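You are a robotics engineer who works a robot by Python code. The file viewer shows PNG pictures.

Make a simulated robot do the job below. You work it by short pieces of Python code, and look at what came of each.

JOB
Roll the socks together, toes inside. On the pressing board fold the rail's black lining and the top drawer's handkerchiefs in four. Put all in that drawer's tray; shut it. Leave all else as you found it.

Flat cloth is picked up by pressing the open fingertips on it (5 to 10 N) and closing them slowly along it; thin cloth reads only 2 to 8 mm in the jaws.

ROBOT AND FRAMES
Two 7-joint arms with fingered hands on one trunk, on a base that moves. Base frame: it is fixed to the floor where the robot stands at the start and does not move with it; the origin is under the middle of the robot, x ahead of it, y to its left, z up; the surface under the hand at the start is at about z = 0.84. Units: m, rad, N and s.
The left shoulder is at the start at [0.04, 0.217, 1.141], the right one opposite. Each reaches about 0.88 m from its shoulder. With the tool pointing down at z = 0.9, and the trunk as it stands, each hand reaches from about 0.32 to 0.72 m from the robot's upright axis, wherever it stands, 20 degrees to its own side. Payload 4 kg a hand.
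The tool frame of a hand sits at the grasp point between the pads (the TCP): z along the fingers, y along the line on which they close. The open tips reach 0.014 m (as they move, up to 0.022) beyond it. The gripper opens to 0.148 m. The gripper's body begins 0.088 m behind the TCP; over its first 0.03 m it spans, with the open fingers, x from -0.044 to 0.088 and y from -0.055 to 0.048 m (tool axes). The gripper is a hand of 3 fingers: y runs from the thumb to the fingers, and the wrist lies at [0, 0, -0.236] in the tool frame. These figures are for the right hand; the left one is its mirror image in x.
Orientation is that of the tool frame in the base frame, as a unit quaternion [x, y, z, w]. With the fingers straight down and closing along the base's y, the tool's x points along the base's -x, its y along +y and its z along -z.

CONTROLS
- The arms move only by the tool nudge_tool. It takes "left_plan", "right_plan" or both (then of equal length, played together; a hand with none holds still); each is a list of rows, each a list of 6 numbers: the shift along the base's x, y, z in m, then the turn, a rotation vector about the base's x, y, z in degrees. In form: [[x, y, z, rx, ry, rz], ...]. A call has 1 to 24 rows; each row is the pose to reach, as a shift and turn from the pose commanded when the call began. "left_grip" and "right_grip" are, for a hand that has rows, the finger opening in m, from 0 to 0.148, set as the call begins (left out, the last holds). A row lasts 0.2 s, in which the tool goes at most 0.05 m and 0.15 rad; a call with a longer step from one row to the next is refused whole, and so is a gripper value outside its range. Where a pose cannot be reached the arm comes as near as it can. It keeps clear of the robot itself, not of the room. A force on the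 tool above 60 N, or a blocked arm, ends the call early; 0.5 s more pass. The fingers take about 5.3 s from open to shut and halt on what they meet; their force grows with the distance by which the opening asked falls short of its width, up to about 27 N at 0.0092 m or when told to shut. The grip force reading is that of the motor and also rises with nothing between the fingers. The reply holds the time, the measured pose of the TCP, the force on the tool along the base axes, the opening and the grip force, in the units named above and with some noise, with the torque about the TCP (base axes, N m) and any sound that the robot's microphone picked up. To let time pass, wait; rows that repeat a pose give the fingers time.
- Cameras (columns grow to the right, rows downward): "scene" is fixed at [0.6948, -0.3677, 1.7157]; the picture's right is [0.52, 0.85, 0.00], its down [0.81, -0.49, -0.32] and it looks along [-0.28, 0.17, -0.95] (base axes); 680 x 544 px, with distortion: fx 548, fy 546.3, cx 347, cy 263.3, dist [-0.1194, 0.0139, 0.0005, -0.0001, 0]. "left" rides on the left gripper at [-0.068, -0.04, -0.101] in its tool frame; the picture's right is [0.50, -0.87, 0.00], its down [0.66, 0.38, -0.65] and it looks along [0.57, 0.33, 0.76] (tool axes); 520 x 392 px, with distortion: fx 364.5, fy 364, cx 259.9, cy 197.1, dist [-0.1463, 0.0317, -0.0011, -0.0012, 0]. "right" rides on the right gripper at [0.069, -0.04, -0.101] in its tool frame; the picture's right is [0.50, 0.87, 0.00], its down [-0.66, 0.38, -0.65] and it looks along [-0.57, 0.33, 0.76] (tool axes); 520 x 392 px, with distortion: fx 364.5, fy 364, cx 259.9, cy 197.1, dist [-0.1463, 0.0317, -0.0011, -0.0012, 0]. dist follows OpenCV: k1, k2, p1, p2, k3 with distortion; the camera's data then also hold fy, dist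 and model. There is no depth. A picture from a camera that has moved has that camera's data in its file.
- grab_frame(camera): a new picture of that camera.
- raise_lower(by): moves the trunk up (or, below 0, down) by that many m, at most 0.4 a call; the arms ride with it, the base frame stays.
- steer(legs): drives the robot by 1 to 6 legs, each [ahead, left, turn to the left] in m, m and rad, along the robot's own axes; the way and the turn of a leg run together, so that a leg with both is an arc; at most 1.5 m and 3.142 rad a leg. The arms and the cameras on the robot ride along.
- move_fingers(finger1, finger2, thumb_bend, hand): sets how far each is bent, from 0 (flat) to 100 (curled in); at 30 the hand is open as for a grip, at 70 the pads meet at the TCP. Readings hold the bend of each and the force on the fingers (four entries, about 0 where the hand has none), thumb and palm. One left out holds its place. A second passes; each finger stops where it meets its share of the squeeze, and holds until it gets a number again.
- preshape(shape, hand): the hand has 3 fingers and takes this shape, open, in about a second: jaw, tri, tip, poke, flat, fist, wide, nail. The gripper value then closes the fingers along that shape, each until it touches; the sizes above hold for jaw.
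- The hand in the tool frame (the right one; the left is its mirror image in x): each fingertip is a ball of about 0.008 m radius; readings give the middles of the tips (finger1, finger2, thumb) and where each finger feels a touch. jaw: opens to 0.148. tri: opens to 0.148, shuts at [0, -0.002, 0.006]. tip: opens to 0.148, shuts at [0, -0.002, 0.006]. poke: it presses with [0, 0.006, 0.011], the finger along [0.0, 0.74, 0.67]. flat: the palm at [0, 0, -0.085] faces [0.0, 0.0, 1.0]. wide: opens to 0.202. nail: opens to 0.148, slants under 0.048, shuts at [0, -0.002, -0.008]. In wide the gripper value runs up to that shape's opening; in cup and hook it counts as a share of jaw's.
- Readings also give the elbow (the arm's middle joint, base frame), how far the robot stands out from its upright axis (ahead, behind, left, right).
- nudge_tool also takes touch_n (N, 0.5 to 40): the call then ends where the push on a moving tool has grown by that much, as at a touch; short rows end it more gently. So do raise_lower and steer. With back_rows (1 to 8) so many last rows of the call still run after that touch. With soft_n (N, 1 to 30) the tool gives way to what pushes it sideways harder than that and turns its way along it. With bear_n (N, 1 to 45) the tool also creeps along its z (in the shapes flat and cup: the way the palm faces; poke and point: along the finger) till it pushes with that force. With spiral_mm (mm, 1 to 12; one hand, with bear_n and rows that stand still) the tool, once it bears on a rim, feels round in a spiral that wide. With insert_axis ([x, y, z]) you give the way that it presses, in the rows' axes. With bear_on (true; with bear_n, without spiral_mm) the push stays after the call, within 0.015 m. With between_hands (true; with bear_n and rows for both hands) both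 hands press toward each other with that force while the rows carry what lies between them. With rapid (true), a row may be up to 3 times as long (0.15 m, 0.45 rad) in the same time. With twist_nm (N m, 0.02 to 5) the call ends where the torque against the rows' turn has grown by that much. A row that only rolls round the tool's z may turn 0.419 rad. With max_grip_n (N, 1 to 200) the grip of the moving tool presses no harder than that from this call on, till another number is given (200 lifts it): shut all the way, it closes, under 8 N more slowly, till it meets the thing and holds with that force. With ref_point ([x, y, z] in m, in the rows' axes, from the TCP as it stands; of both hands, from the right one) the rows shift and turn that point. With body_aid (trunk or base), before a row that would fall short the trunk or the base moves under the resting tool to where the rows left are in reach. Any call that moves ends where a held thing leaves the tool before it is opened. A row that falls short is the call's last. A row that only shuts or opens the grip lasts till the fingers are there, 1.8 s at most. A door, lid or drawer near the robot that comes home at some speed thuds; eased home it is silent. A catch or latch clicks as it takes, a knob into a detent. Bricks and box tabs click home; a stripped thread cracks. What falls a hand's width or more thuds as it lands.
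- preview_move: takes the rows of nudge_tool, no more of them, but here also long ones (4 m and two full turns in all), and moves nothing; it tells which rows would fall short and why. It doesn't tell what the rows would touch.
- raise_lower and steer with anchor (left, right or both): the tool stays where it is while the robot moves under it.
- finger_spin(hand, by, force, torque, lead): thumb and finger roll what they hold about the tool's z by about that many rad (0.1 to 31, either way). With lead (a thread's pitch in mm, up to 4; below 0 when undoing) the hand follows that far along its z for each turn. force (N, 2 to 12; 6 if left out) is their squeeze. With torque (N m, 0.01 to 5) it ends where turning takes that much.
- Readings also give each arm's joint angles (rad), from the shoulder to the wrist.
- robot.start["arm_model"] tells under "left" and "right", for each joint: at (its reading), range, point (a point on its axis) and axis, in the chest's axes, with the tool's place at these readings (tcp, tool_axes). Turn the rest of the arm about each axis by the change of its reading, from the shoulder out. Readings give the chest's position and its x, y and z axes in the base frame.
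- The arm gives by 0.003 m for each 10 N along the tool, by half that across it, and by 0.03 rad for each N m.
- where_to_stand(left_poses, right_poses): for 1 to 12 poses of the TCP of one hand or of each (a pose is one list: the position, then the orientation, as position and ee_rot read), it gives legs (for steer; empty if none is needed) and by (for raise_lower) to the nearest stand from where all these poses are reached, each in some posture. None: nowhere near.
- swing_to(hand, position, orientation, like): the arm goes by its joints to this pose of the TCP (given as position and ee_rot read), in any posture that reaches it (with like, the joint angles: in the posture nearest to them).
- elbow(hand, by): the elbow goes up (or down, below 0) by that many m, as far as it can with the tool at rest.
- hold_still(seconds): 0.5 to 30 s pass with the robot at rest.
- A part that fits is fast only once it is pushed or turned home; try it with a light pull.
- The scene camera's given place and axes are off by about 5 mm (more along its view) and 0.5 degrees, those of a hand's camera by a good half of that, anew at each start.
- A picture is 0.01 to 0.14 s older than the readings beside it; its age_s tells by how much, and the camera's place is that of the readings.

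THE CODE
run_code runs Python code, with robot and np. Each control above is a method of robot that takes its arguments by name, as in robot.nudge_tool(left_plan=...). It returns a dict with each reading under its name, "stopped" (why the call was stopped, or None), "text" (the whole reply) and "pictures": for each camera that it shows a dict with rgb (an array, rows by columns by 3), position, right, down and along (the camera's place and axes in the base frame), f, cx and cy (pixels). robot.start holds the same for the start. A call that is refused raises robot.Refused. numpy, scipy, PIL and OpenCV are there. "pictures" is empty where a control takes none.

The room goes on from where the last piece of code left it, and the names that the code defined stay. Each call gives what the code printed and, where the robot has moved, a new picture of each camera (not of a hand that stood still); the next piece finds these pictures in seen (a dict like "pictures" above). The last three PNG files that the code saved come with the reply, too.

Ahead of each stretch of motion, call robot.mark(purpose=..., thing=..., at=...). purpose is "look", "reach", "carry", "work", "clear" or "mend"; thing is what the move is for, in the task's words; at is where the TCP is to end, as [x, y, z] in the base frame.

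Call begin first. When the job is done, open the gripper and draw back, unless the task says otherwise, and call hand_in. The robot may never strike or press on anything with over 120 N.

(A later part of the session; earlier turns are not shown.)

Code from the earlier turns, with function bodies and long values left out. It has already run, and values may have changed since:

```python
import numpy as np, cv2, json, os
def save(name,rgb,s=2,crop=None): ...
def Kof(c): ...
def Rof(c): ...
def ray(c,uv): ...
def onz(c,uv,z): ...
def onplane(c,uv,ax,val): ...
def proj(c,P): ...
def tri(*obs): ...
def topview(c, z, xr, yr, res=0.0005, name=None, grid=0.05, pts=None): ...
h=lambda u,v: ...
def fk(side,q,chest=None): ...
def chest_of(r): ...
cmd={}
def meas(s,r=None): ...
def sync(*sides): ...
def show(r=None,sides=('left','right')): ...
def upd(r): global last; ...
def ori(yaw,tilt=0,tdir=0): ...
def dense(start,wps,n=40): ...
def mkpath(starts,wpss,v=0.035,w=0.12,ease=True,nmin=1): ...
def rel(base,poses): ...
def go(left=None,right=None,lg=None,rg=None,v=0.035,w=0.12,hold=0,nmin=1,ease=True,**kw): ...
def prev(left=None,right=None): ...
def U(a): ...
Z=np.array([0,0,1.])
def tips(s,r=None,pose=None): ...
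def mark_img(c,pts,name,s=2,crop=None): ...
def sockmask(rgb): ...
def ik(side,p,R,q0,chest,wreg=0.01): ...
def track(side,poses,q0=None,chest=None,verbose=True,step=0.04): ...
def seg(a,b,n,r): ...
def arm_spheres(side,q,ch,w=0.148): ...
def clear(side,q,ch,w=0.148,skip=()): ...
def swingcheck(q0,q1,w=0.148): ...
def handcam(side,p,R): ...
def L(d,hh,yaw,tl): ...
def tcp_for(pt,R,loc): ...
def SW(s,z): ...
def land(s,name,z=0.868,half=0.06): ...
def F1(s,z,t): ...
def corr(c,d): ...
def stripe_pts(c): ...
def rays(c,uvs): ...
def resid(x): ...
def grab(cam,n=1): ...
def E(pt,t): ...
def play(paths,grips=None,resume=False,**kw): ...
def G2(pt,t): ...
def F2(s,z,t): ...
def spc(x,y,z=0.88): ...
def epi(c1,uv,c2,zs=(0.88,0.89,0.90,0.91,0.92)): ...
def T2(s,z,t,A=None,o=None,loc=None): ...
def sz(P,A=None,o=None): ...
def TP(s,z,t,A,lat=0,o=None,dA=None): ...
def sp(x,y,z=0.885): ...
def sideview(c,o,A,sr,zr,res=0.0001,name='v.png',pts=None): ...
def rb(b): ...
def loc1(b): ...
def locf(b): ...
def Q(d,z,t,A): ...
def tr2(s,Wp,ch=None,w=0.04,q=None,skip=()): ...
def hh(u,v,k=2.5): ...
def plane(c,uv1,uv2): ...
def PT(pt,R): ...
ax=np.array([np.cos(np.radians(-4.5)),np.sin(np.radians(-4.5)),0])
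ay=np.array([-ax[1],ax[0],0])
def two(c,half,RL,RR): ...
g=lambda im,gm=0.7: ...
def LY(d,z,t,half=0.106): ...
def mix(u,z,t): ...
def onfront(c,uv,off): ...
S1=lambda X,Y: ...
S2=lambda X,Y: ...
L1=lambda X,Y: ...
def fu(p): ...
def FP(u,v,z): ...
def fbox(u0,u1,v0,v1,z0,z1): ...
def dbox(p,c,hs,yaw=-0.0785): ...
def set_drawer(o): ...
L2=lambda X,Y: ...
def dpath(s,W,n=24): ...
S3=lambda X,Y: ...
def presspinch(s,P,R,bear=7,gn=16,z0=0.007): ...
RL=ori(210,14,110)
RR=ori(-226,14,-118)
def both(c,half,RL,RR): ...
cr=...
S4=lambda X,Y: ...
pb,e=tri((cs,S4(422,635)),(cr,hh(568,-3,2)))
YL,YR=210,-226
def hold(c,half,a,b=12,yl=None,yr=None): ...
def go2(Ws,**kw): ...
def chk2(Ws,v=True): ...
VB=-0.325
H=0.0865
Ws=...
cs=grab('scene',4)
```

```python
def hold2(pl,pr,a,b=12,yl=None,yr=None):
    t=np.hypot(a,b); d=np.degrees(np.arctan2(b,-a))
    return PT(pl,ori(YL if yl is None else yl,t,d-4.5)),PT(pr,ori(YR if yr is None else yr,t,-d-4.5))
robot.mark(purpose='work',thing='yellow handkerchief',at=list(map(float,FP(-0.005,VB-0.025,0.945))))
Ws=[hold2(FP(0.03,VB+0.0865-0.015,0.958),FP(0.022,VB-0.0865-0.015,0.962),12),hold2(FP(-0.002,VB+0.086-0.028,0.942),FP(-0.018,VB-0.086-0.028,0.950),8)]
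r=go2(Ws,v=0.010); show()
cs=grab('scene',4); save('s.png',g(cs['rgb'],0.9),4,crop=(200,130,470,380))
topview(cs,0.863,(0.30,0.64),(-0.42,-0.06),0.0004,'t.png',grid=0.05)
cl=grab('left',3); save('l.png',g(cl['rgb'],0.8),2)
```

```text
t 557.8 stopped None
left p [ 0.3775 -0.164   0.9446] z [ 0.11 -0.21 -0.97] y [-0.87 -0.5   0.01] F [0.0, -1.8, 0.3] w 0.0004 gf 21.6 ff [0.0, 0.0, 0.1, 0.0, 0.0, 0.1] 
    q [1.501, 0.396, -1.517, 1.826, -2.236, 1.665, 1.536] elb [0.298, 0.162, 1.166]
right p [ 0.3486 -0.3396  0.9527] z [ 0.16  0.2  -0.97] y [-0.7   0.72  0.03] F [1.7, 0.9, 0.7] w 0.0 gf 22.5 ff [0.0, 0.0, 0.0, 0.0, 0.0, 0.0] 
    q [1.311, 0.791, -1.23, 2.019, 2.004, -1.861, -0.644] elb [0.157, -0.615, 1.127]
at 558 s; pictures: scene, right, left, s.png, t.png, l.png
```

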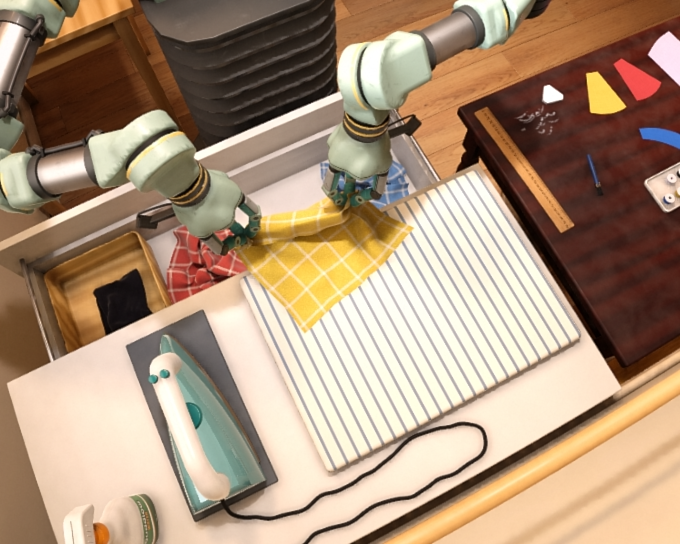

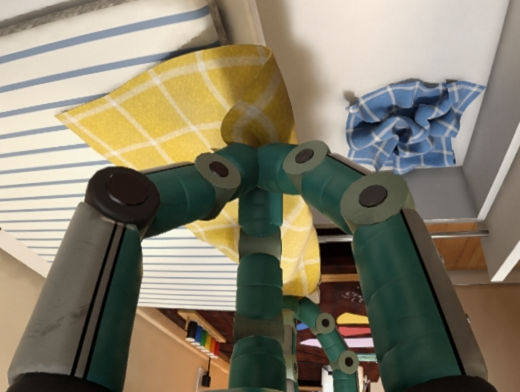

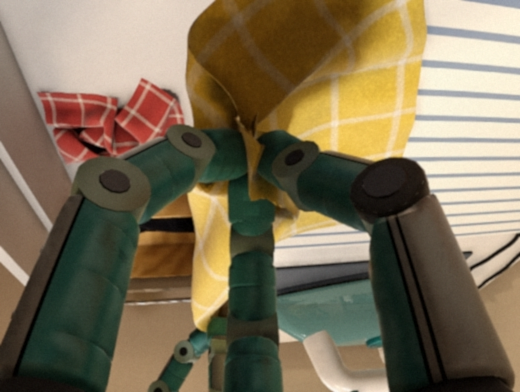

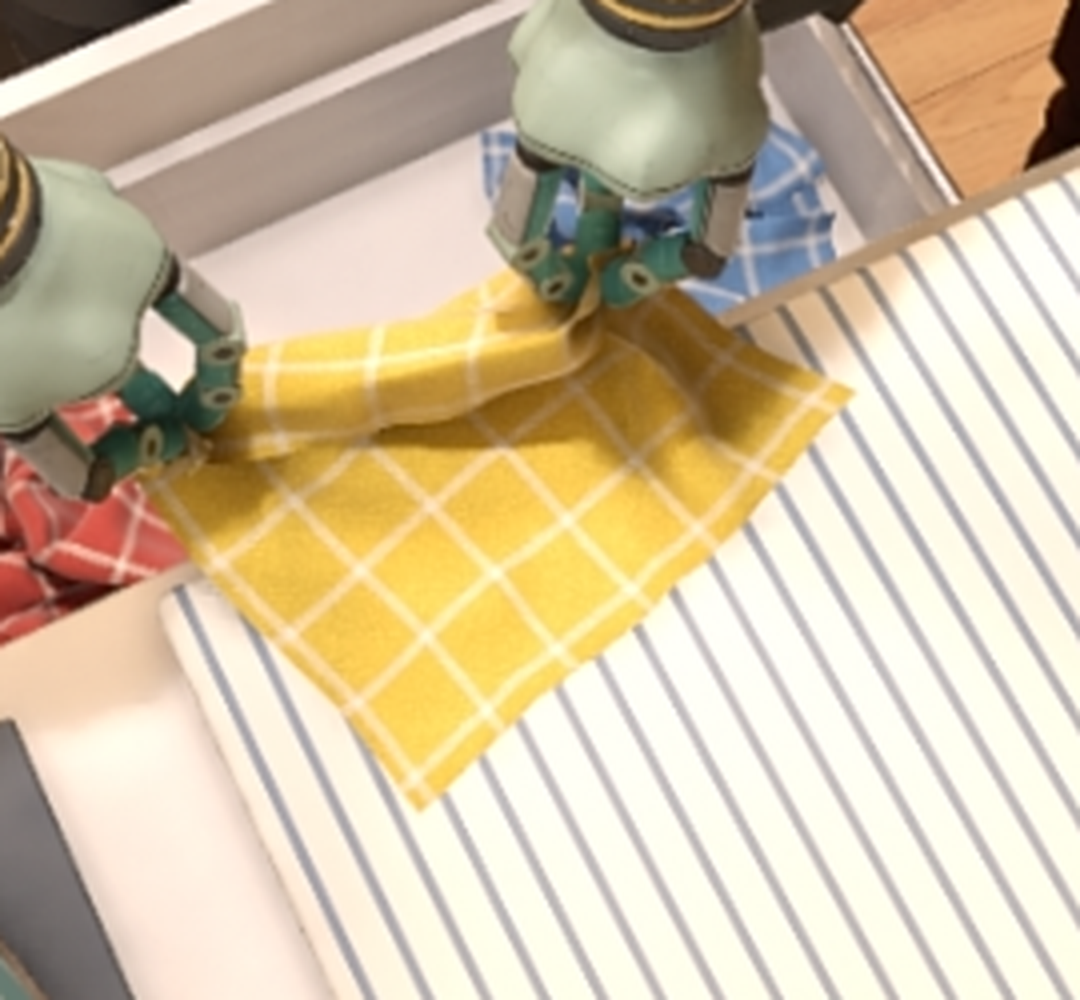

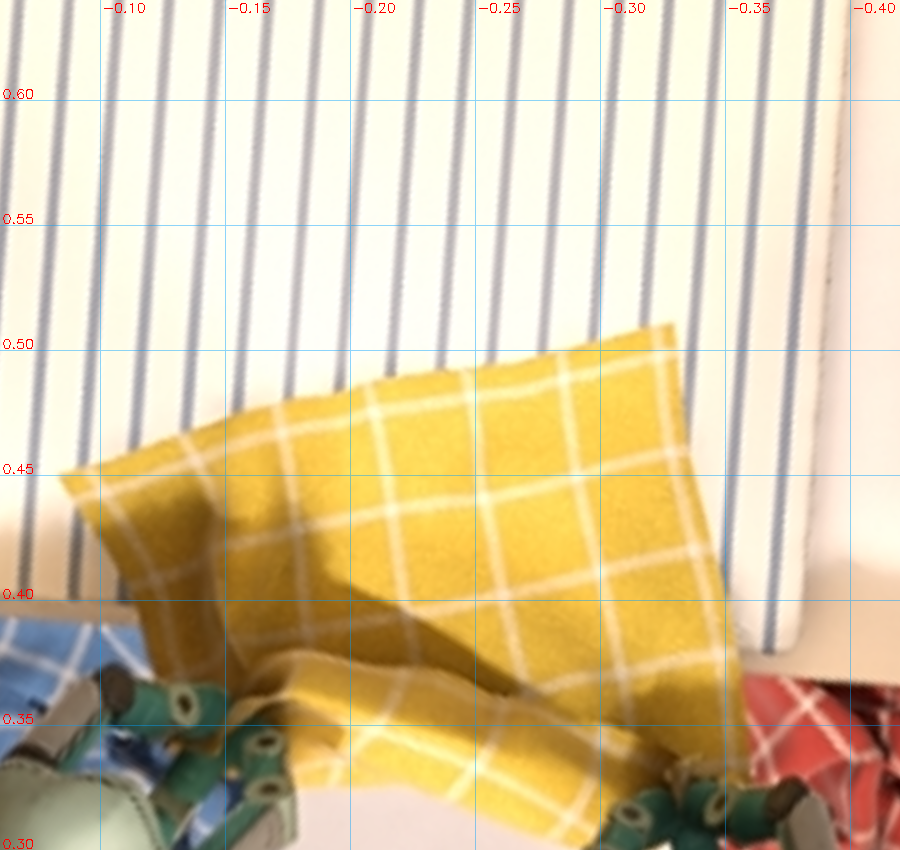

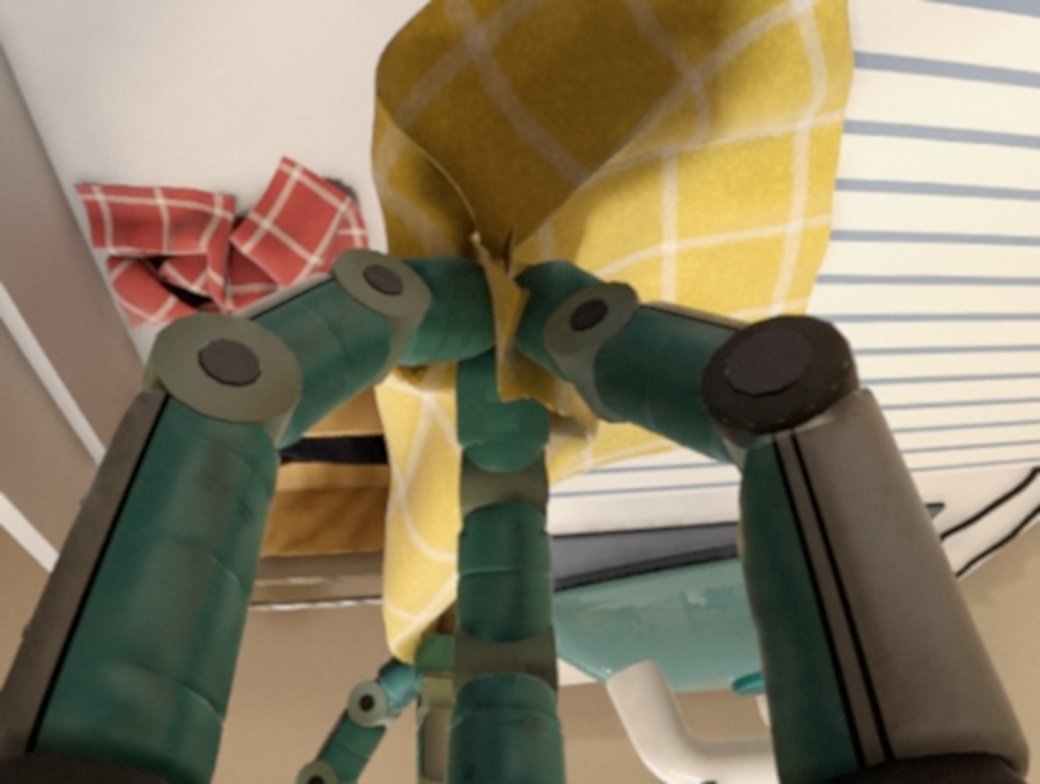

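```python
H=0.086
Ws=[hold(FP(-0.055,VB-0.02,0.95),H,5),hold(FP(-0.105,VB-0.008,0.945),H,3),hold(FP(-0.10,VB,0.925),H,3)]
Wf=[hold(FP(-0.02,VB,0.925),H,6),hold(FP(0.10,VB,0.912),H,14),hold(FP(0.19,VB,0.90),H,23),hold(FP(0.243,VB,0.885),H,27)]
if chk2(Ws+Wf):
    robot.mark(purpose='mend',thing='yellow handkerchief',at=list(map(float,FP(-0.10,VB,0.925))))
    r=go2(Ws,v=0.018)
    cs=grab('scene',2); save('s0.png',g(cs['rgb'],0.9),3,crop=(160,100,470,380))
    robot.mark(purpose='work',thing='yellow handkerchief',at=list(map(float,FP(0.243,VB,0.885))))
    r=go2(Wf[:3],v=0.018); show()
    cs=grab('scene',4); save('s.png',g(cs['rgb'],0.9),3,crop=(200,150,540,450))
    cl=grab('left',3); save('l.png',g(cl['rgb'],0.8),2)
```

```text
[ 0.33 -0.15  0.96] err 0.000 0.0 q [ 1.5   0.43 -1.49  1.98 -2.22  1.72  1.63] elb [0.3  0.18 1.17] wr [ 0.31 -0.1   1.19]
       [('top', 0.11), ('panel', 0.225), ('dleft', 0.265)]
[ 0.28 -0.14  0.95] err 0.000 0.0 q [ 1.48  0.47 -1.49  2.16 -2.23  1.74  1.74] elb [0.29 0.19 1.16] wr [ 0.27 -0.09  1.18]
       [('top', 0.134), ('panel', 0.19), ('dfront', 0.248)]
[ 0.28 -0.13  0.93] err 0.000 0.0 q [ 1.44  0.5  -1.51  2.14 -2.26  1.71  1.72] elb [0.29 0.2  1.15] wr [ 0.27 -0.08  1.16]
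       [('top', 0.116), ('panel', 0.178), ('dleft', 0.234)]
[ 0.36 -0.14  0.93] err 0.000 0.0 q [ 1.47  0.47 -1.52  1.89 -2.23  1.65  1.53] elb [0.29 0.19 1.15] wr [ 0.34 -0.08  1.16]
       [('top', 0.076), ('dleft', 0.234), ('panel', 0.235)]
[ 0.48 -0.14  0.92] err 0.000 0.0 q [ 1.45  0.37 -1.53  1.49 -2.25  1.5   1.3 ] elb [0.3  0.16 1.15] wr [ 0.43 -0.09  1.14]
       [('top', 0.06), ('dleft', 0.228), ('iron', 0.283)]
[ 0.57 -0.15  0.91] err 0.000 0.0 q [ 1.41  0.27 -1.51  1.17 -2.29  1.32  1.18] elb [0.3  0.12 1.13] wr [ 0.48 -0.1   1.12]
       [('top', 0.047), ('back', 0.234), ('dleft', 0.242)]
[ 0.62 -0.16  0.89] err 0.000 0.0 q [ 1.38  0.15 -1.47  0.85 -2.25  1.18  1.03] elb [0.3  0.07 1.12] wr [ 0.52 -0.1   1.1 ]
       [('top', 0.031), ('back', 0.184), ('rail', 0.235)]
[ 0.31 -0.33  0.96] err 0.000 0.0 q [ 1.34  0.8  -1.27  2.1   2.07 -1.87 -0.56] elb [ 0.16 -0.62  1.13] wr [ 0.29 -0.37  1.19]
       [('top', 0.11), ('iron', 0.124), ('handle', 0.18)]
[ 0.26 -0.31  0.95] err 0.000 0.0 q [ 1.34  0.81 -1.31  2.25  2.08 -1.85 -0.41] elb [ 0.16 -0.62  1.13] wr [ 0.25 -0.36  1.18]
       [('top', 0.134), ('iron', 0.159), ('panel', 0.19)]
[ 0.27 -0.3   0.93] err 0.000 0.0 q [ 1.29  0.78 -1.31  2.23  2.01 -1.84 -0.43] elb [ 0.16 -0.61  1.12] wr [ 0.25 -0.35  1.16]
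       [('top', 0.117), ('iron', 0.155), ('panel', 0.178)]
[ 0.35 -0.31  0.93] err 0.000 0.0 q [ 1.28  0.71 -1.26  1.96  1.97 -1.85 -0.63] elb [ 0.18 -0.59  1.11] wr [ 0.32 -0.36  1.16]
       [('top', 0.076), ('iron', 0.117), ('handle', 0.16)]
[ 0.47 -0.32  0.92] err 0.000 0.0 q [ 1.24  0.56 -1.17  1.57  1.76 -1.76 -0.96] elb [ 0.2  -0.55  1.09] wr [ 0.41 -0.36  1.14]
       [('top', 0.06), ('iron', 0.074), ('handle', 0.084)]
[ 0.56 -0.33  0.91] err 0.000 0.0 q [ 1.22  0.43 -1.11  1.25  1.52 -1.55 -1.24] elb [ 0.22 -0.51  1.08] wr [ 0.46 -0.37  1.12]
       [('top', 0.047), ('iron', 0.059), ('handle', 0.072)]
[ 0.61 -0.33  0.89] err 0.000 0.0 q [ 1.23  0.32 -1.09  0.97  1.41 -1.37 -1.48] elb [ 0.24 -0.47  1.08] wr [ 0.5  -0.37  1.1 ]
       [('top', 0.031), ('iron', 0.046), ('handle', 0.073)]
every row is in reach
left fingertips at the last pose, as now bent (base frame): [[0.617, -0.152, 0.878], [0.622, -0.165, 0.884], [0.63, -0.152, 0.884]]
right fingertips at the last pose, as now bent (base frame): [[0.606, -0.331, 0.88], [0.613, -0.32, 0.883], [0.615, -0.335, 0.884]]
t 565.2 stopped None
left p [ 0.5696 -0.1505  0.9018] z [ 0.36 -0.23 -0.9 ] y [-0.83 -0.52 -0.2 ] F [0.9, -0.8, 0.0] w 0.0004 gf 22.0 ff [0.0, 0.0, 0.1, 0.0, 0.0, 0.0] 
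    q [1.41, 0.279, -1.503, 1.194, -2.302, 1.335, 1.187] elb [0.301, 0.121, 1.133]
right p [ 0.5563 -0.3273  0.9021] z [ 0.4   0.17 -0.9 ] y [-0.66  0.73 -0.15] F [0.6, 0.0, 1.9] w 0.0 gf 22.1 ff [0.1, 0.0, 0.0, 0.0, 0.1, 0.0] 
    q [1.206, 0.442, -1.101, 1.285, 1.513, -1.562, -1.23] elb [0.219, -0.511, 1.079]
at 565 s; pictures: scene, right, left, s0.png, s.png, l.png
```

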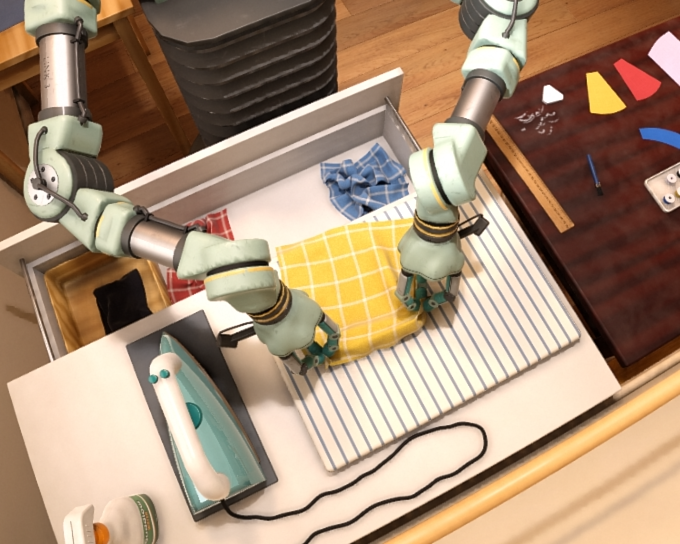

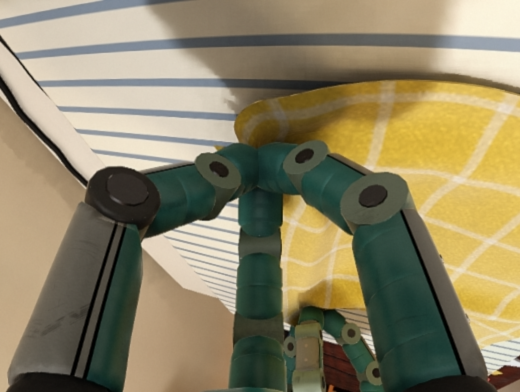

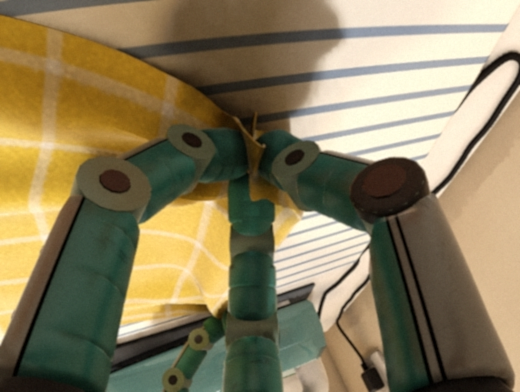

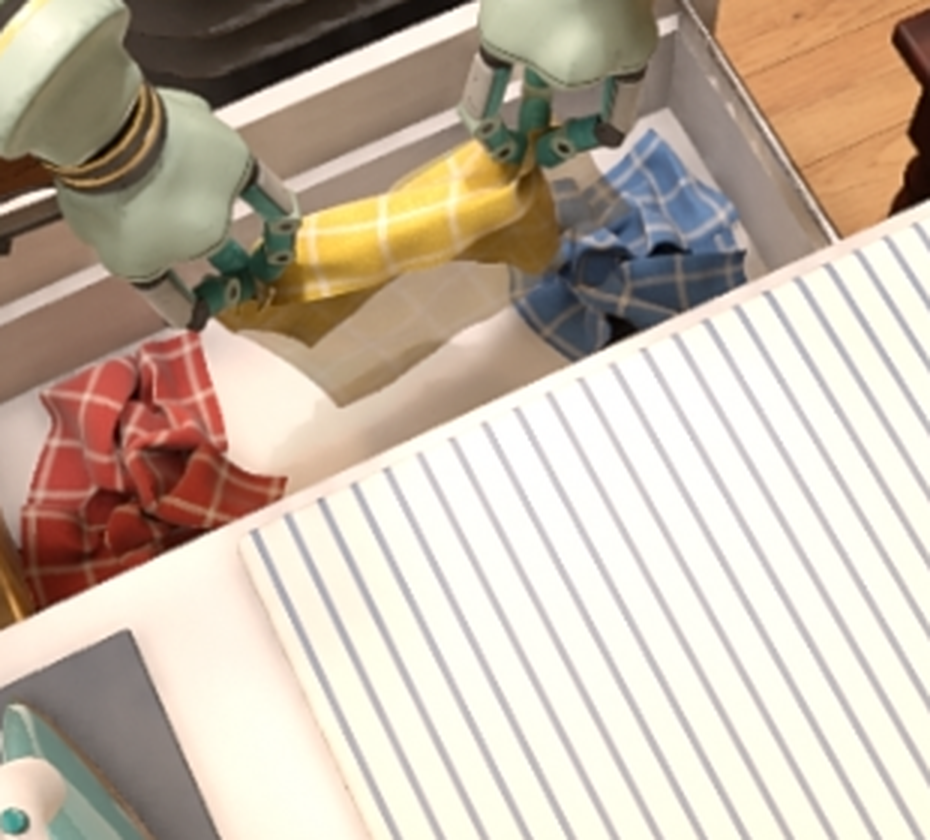

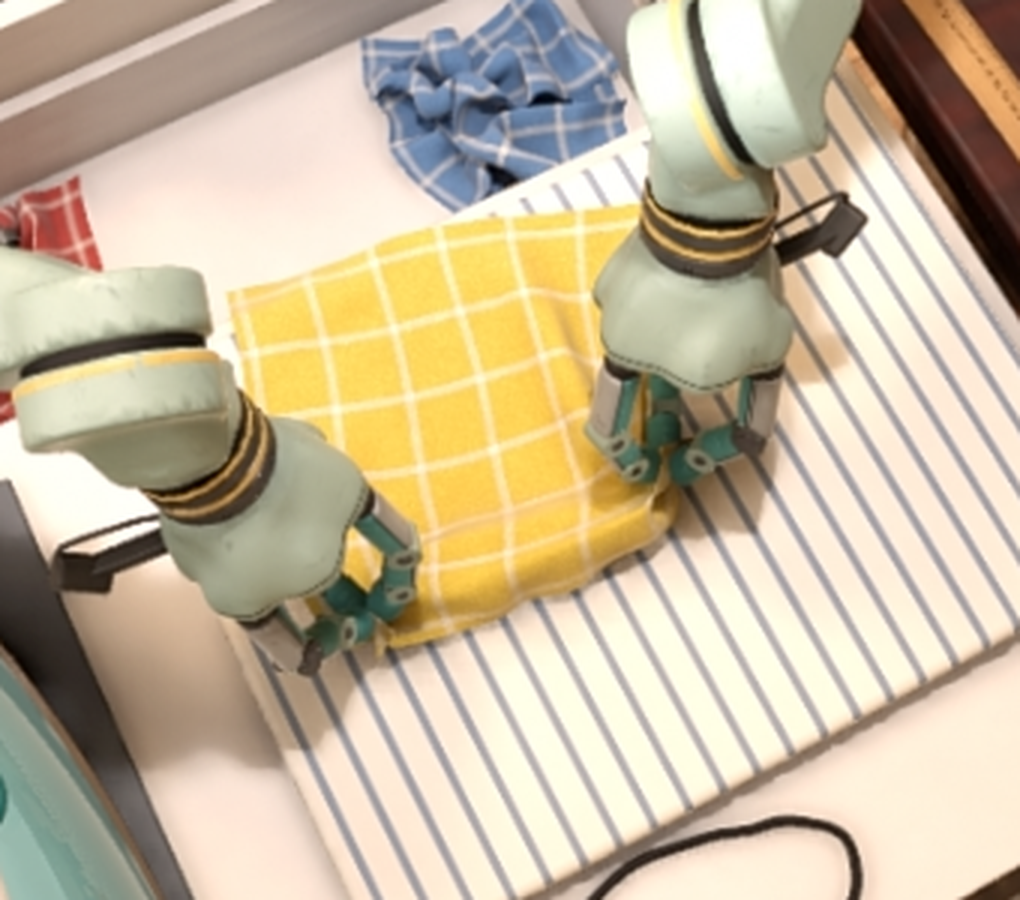

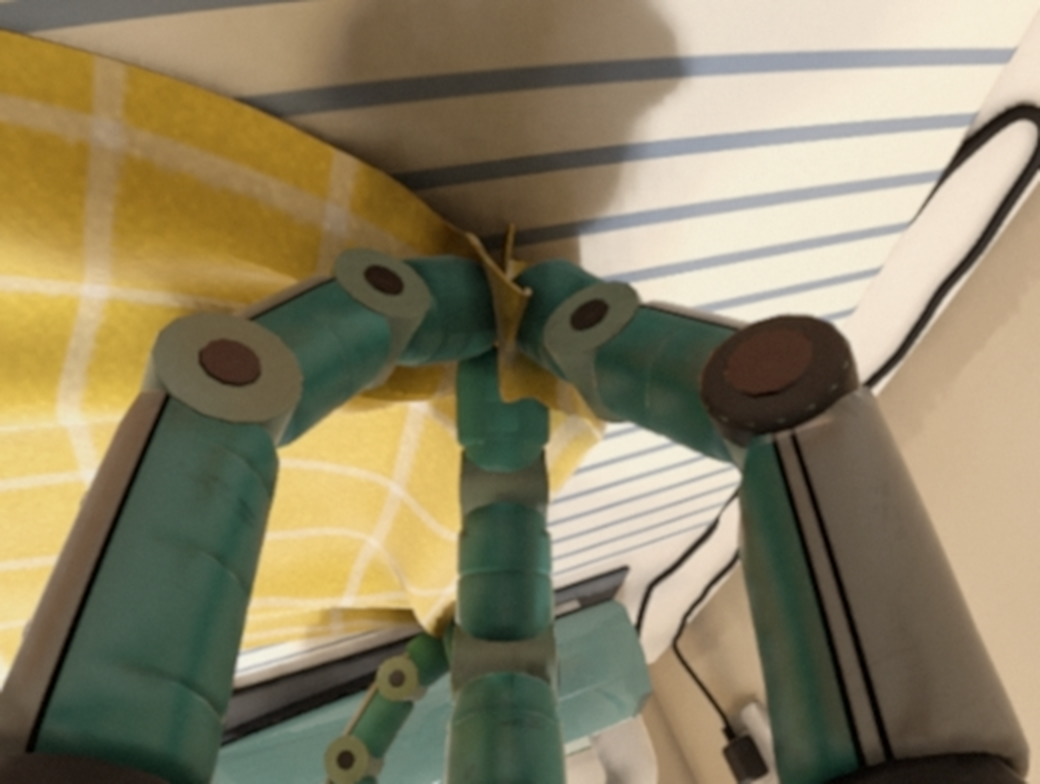

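```python
topview(cs,0.863,(0.32,0.66),(-0.42,-0.02),0.0004,'t.png',grid=0.05,pts=[*tips('left'),*tips('right')])
```

```text
at 565 s; pictures: t.png
```

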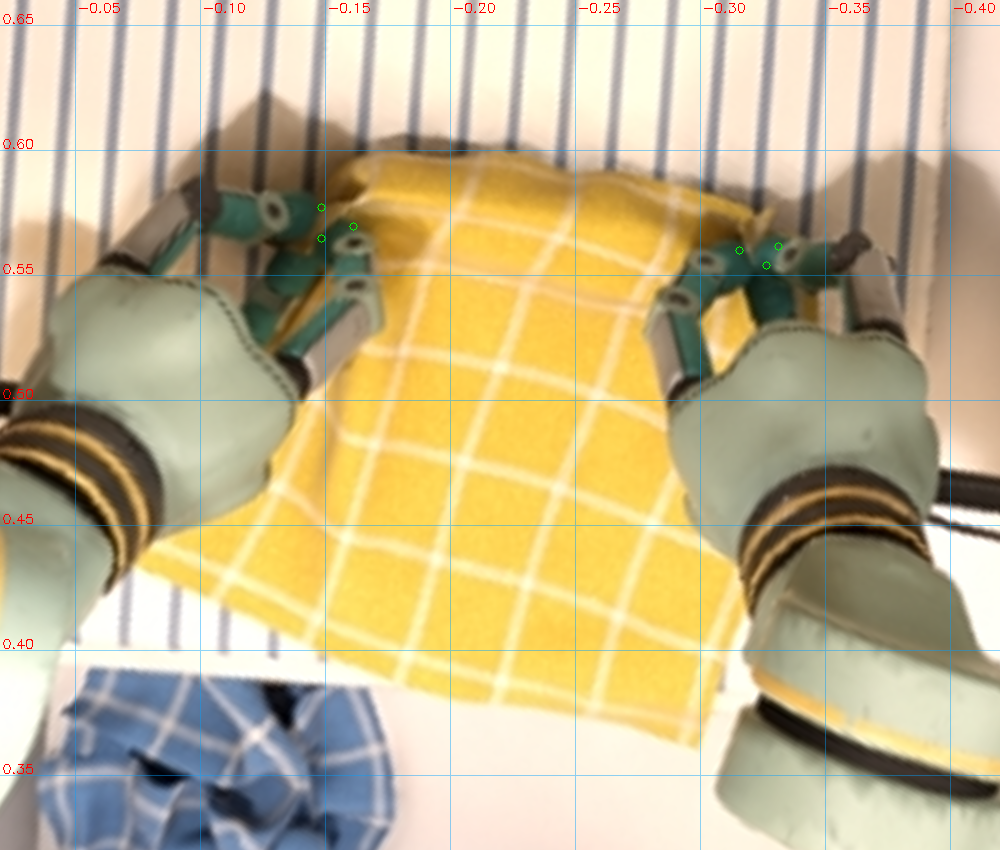

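```python
Ws=[hold2([0.577,-0.150,0.897],[0.590,-0.322,0.895],23),hold2([0.580,-0.150,0.888],[0.610,-0.319,0.886],24,10),hold2([0.571,-0.149,0.875],[0.603,-0.319,0.875],22,8)]
if chk2(Ws,False):
    robot.mark(purpose='work',thing='yellow handkerchief',at=[0.603,-0.319,0.88])
    r=go2(Ws,v=0.007); show()
    robot.mark(purpose='clear',thing='yellow handkerchief',at=[0.52,-0.33,0.95])
    pl,pr_=cmd['left'],cmd['right']
    r=go(left=[(pl[0]+[0.003,0,0.006],pl[1])],right=[(pr_[0]+[0.003,0,0.006],pr_[1])],lg=0.04,rg=0.04,hold=6)
    c0=grab('left',2); save('l0.png',g(c0['rgb'],0.8),2)
    r=go(left=[(pl[0]+[0,0,0.04],pl[1]),(np.array([0.535,-0.125,0.96]),ori(195,12,150))],right=[(pr_[0]+[0,0,0.04],pr_[1]),(np.array([0.525,-0.335,0.96]),ori(-200,12,-160))],v=0.018,resume=True)
    show()
    cs=grab('scene',4); topview(cs,0.863,(0.34,0.70),(-0.42,-0.02),0.0004,'t.png',grid=0.05)
    cl=grab('left',3); save('l.png',g(cl['rgb'],0.8),2)
```

```text
every row is in reach
left fingertips at the last pose, as now bent (base frame): [[0.562, -0.143, 0.868], [0.568, -0.156, 0.874], [0.576, -0.144, 0.874]]
right fingertips at the last pose, as now bent (base frame): [[0.597, -0.321, 0.871], [0.604, -0.31, 0.873], [0.605, -0.325, 0.875]]
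t 568.1 stopped None
left p [ 0.5681 -0.1463  0.88  ] z [ 0.36 -0.16 -0.92] y [-0.83 -0.52 -0.23] F [0.6, 0.5, 5.2] w 0.0004 gf 21.5 ff [0.0, 0.0, 0.0, 0.0, 0.1, 0.0] 
    q [1.401, 0.243, -1.548, 1.148, -2.334, 1.354, 1.187] elb [0.302, 0.107, 1.128]
right p [ 0.6007 -0.3209  0.8784] z [ 0.39  0.11 -0.92] y [-0.65  0.73 -0.19] F [2.1, 0.3, 5.2] w 0.0 gf 22.4 ff [0.0, 0.0, 0.1, 0.0, 0.1, 0.0] 
    q [1.246, 0.264, -1.11, 0.92, 1.435, -1.487, -1.41] elb [0.245, -0.451, 1.086]
t 573.5 stopped None
left p [ 0.5348 -0.1234  0.9571] z [ 0.18 -0.1  -0.98] y [-0.95 -0.26 -0.15] F [0.1, -0.2, 0.0] w 0.0407 gf 0.1 ff [0.0, 0.0, 0.0, 0.1, 0.0, 0.0] 
    q [1.6, 0.262, -1.616, 1.161, -2.115, 1.628, 0.761] elb [0.306, 0.114, 1.197]
right p [ 0.5243 -0.3362  0.9568] z [ 0.2   0.07 -0.98] y [-0.92  0.35 -0.16] F [0.4, -0.8, 1.7] w 0.0421 gf 0.0 ff [0.1, 0.0, 0.0, 0.0, 0.0, 0.0] 
    q [1.36, 0.393, -1.127, 1.22, 1.843, -1.988, -1.484] elb [0.239, -0.496, 1.128]
at 573 s; pictures: scene, right, left, l0.png, t.png, l.png
```

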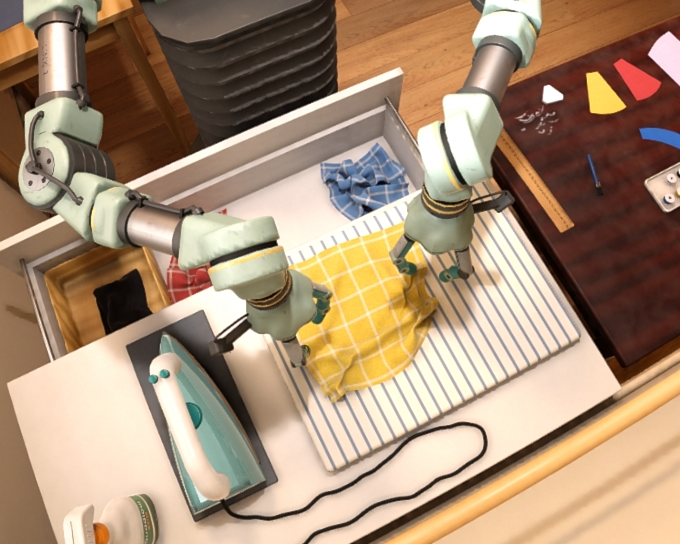

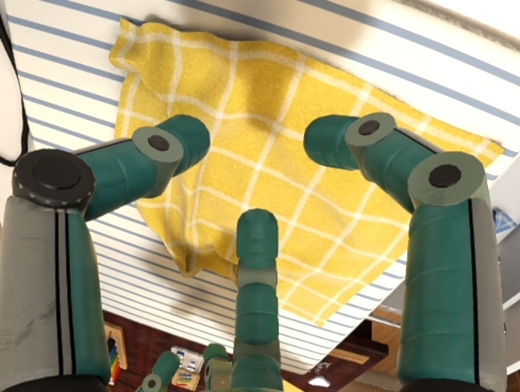

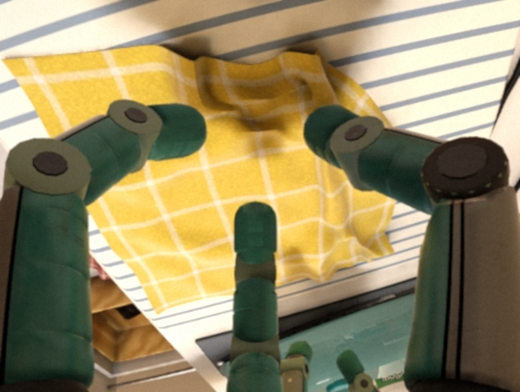

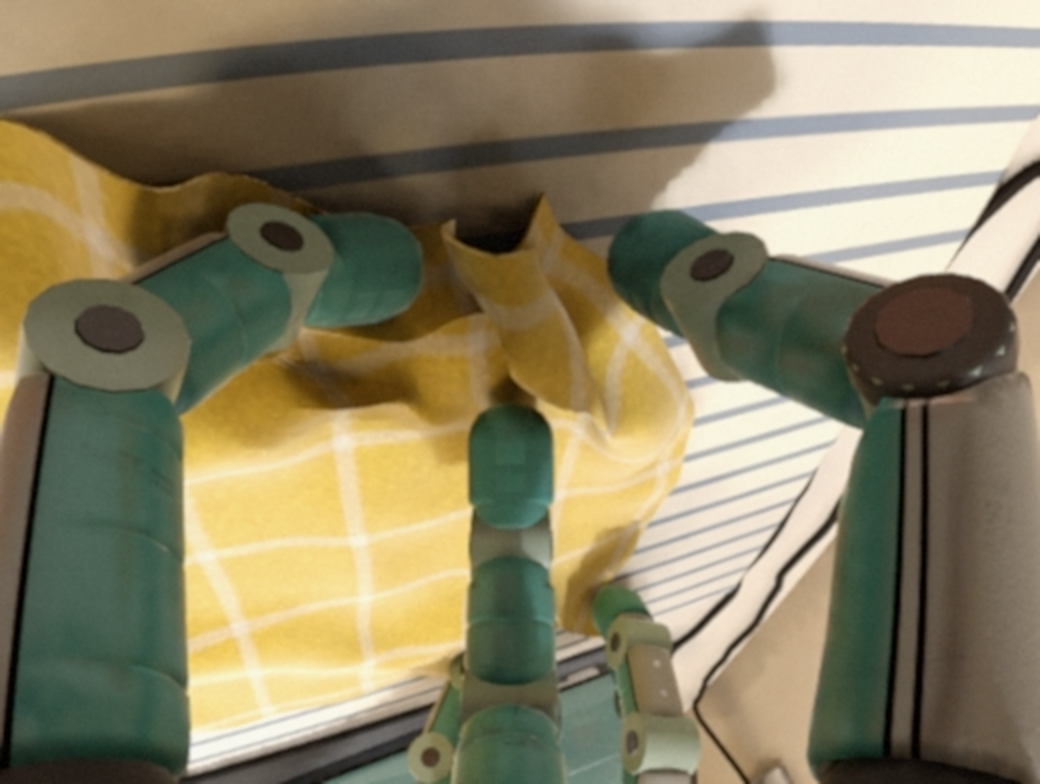

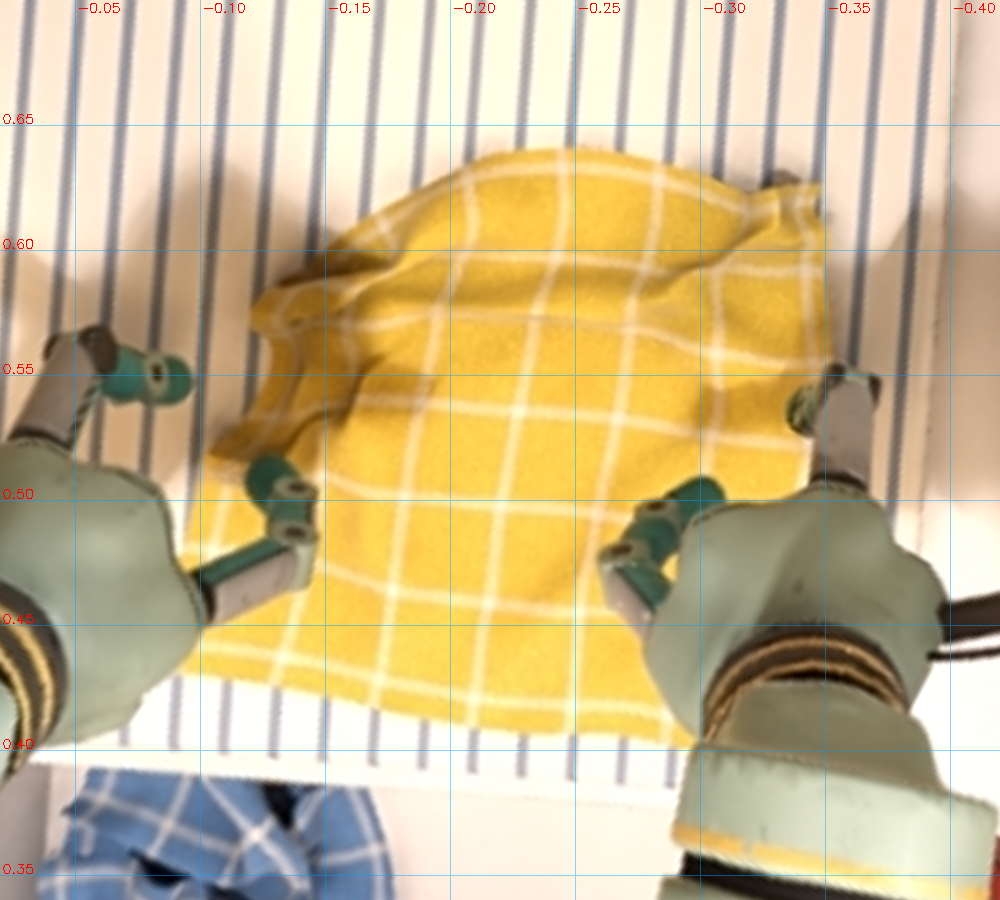

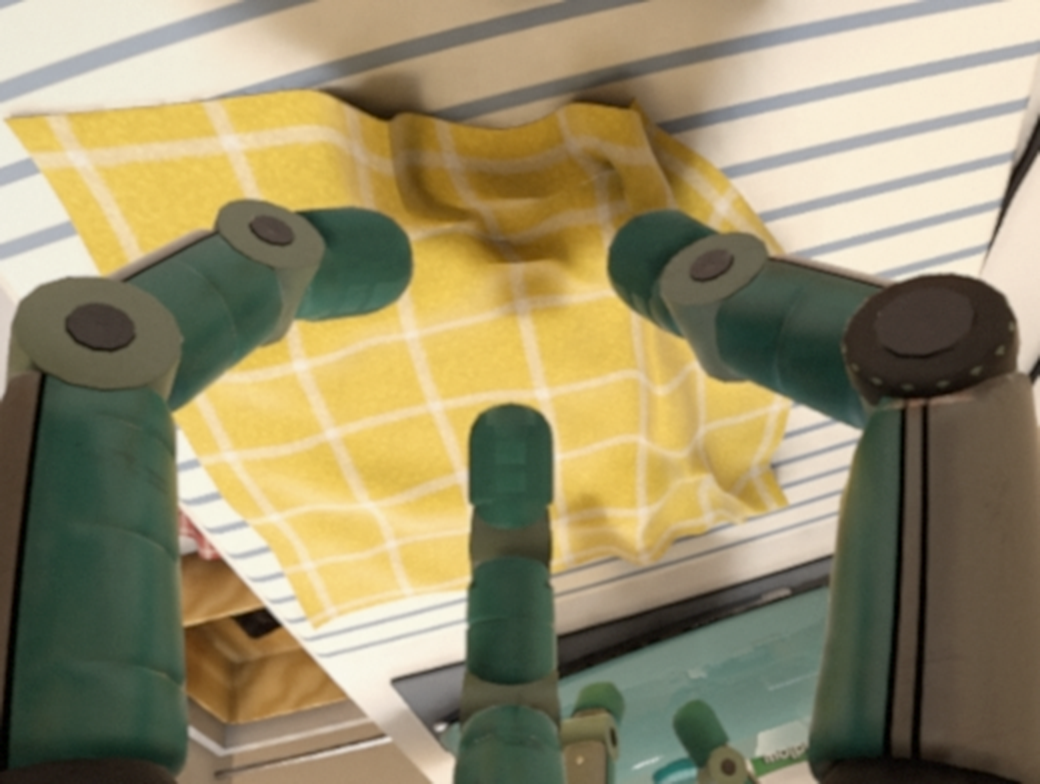

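```python
cr=grab('right',5); cl=grab('left',5); cs=grab('scene',6)
save('r.png',g(cr['rgb'],1.4),8,crop=(130,190,270,300))
save('l.png',g(cl['rgb'],1.4),5,crop=(160,20,400,180))
save('s.png',g(cs['rgb'],1.4),10,crop=(370,255,470,365))
```

```text
at 573 s; pictures: r.png, l.png, s.png
```

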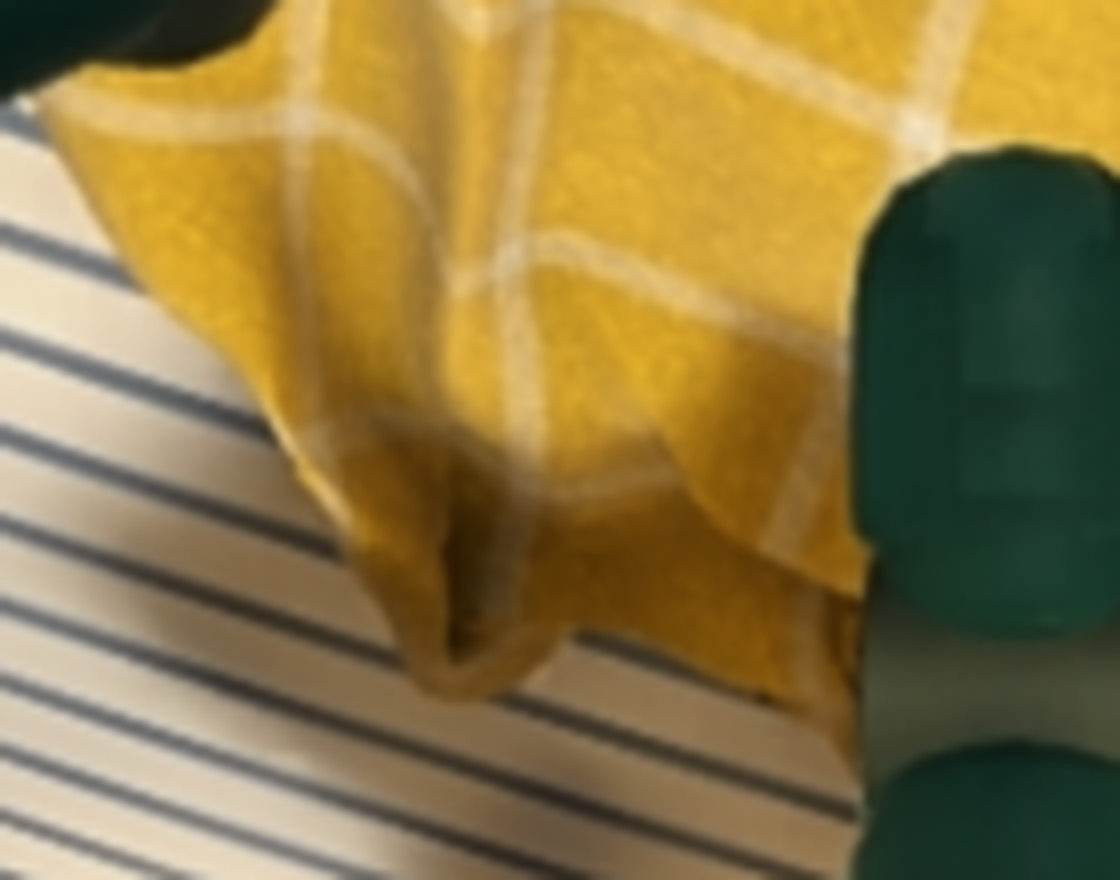

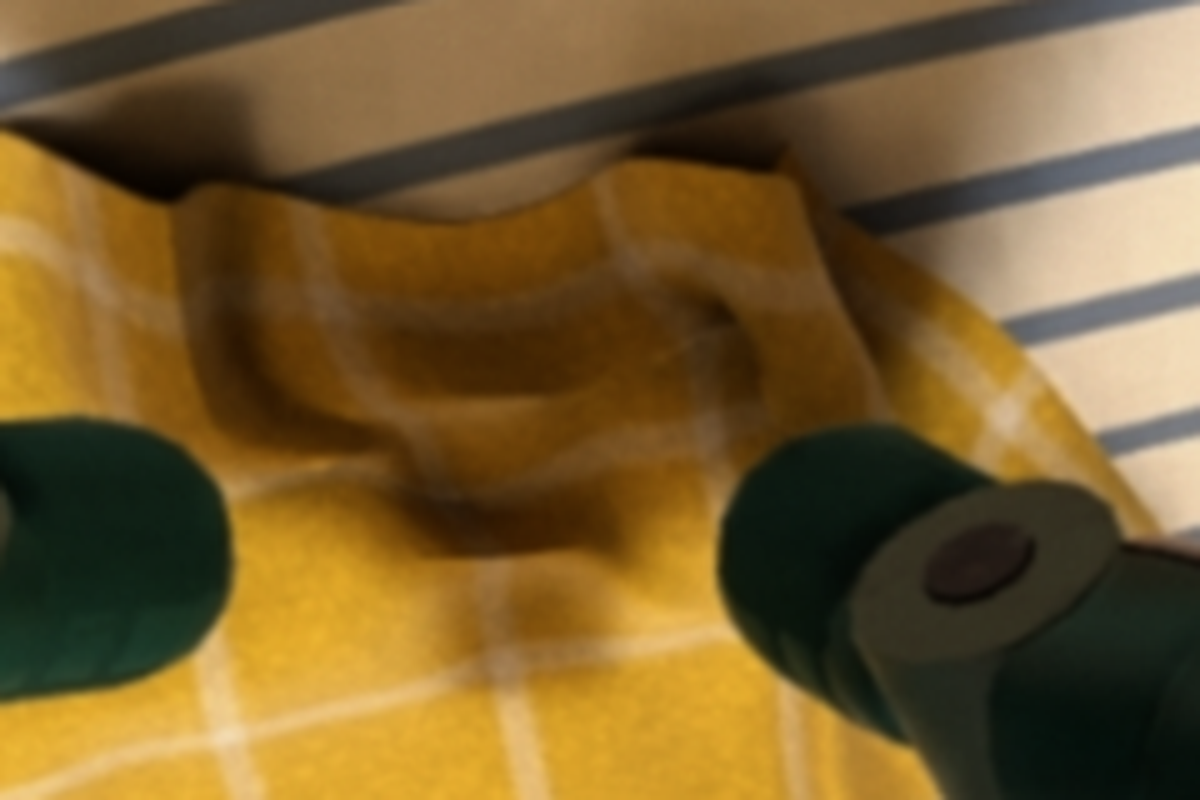

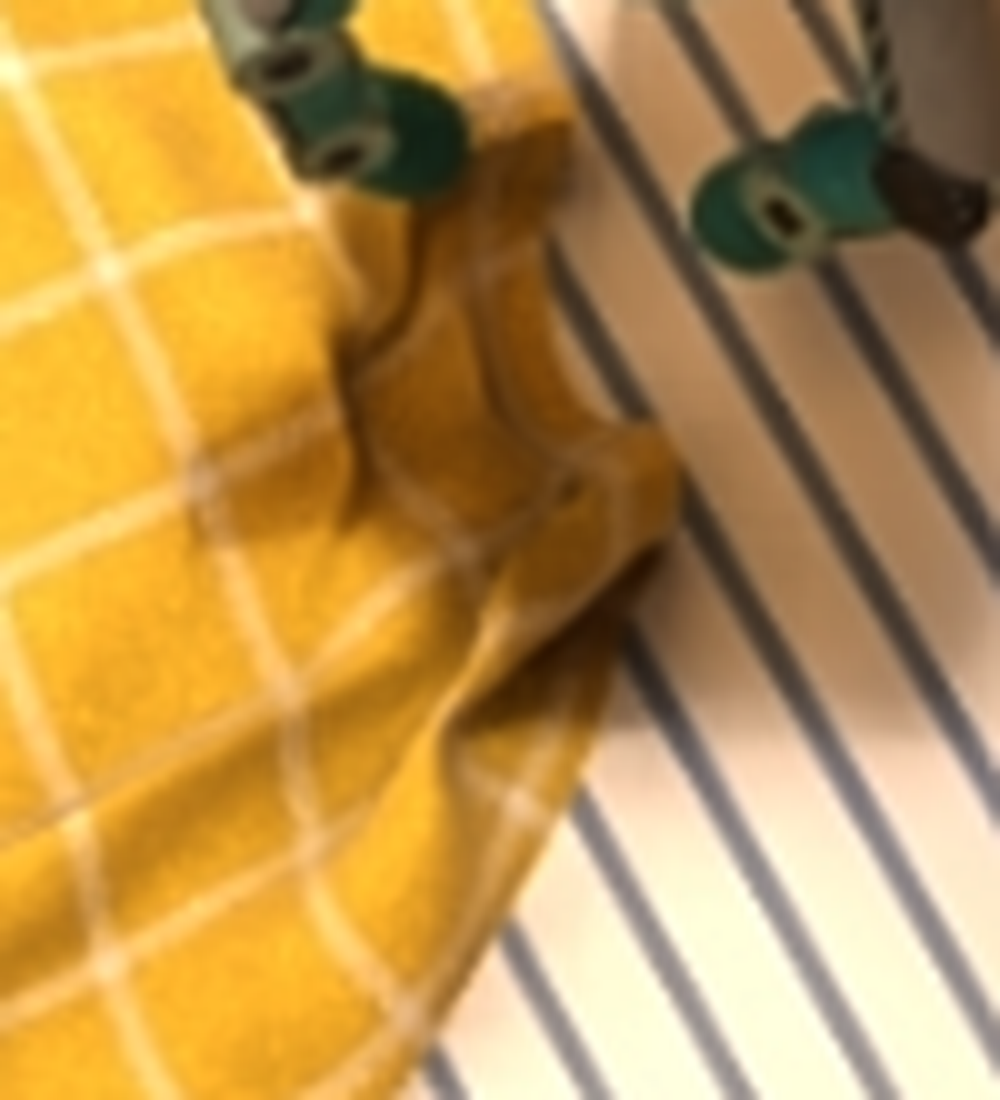

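```python
RD=ori(190,7,10); PD=np.array([0.457,-0.130,0.880])
r=prev(left=[(PD+Z*0.03,RD),(PD,RD),(PD-ax*0.055,RD)])
robot.mark(purpose='work',thing='yellow handkerchief',at=list(map(float,PD-ax*0.055)))
r=go(left=[(PD+[0.015,0,0.04],ori(191,2,40)),(PD+Z*0.006,RD)],v=0.018,resume=True)
r=go(left=[cmd['left']],hold=2,bear_n=4); show(sides=('left',))
p=cmd['left'][0]
r=go(left=[(p-ax*0.055+ay*0.004,RD)],v=0.010,bear_n=3.5); show(sides=('left',))
p=cmd['left'][0]
r=go(left=[(p+[0.004,0,0.03],RD),(np.array([0.47,-0.125,0.94]),ori(185,2,100))],v=0.018,resume=True)
cs=grab('scene',4); topview(cs,0.863,(0.34,0.70),(-0.42,-0.02),0.0004,'t.png',grid=0.05)
cl=grab('left',3); save('l.png',g(cl['rgb'],1.2),2)
```

```text
every row is in reach
left fingertips at the last pose, as now bent (base frame): [[0.382, -0.102, 0.873], [0.391, -0.15, 0.873], [0.428, -0.119, 0.868]]
t 576.2 stopped None
left p [ 0.4566 -0.1289  0.8821] z [-0.13 -0.01 -0.99] y [-0.98 -0.17  0.13] F [-0.4, -0.1, 1.6] w 0.0407 gf 0.0 ff [0.0, 0.1, 0.0, 0.1, 0.1, 0.0] 
    q [1.511, 0.197, -1.703, 1.117, -1.997, 1.768, 0.613] elb [0.307, 0.091, 1.163]
t 578.1 stopped None
left p [ 0.4021 -0.1202  0.8816] z [-0.12 -0.02 -0.99] y [-0.98 -0.17  0.12] F [0.1, -1.3, 1.1] w 0.0407 gf 0.0 ff [0.0, 0.1, 0.0, 0.1, 0.0, 0.0] 
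    q [1.501, 0.316, -1.682, 1.454, -2.046, 1.744, 0.848] elb [0.303, 0.134, 1.16]
at 580 s; pictures: scene, left, t.png, l.png
```

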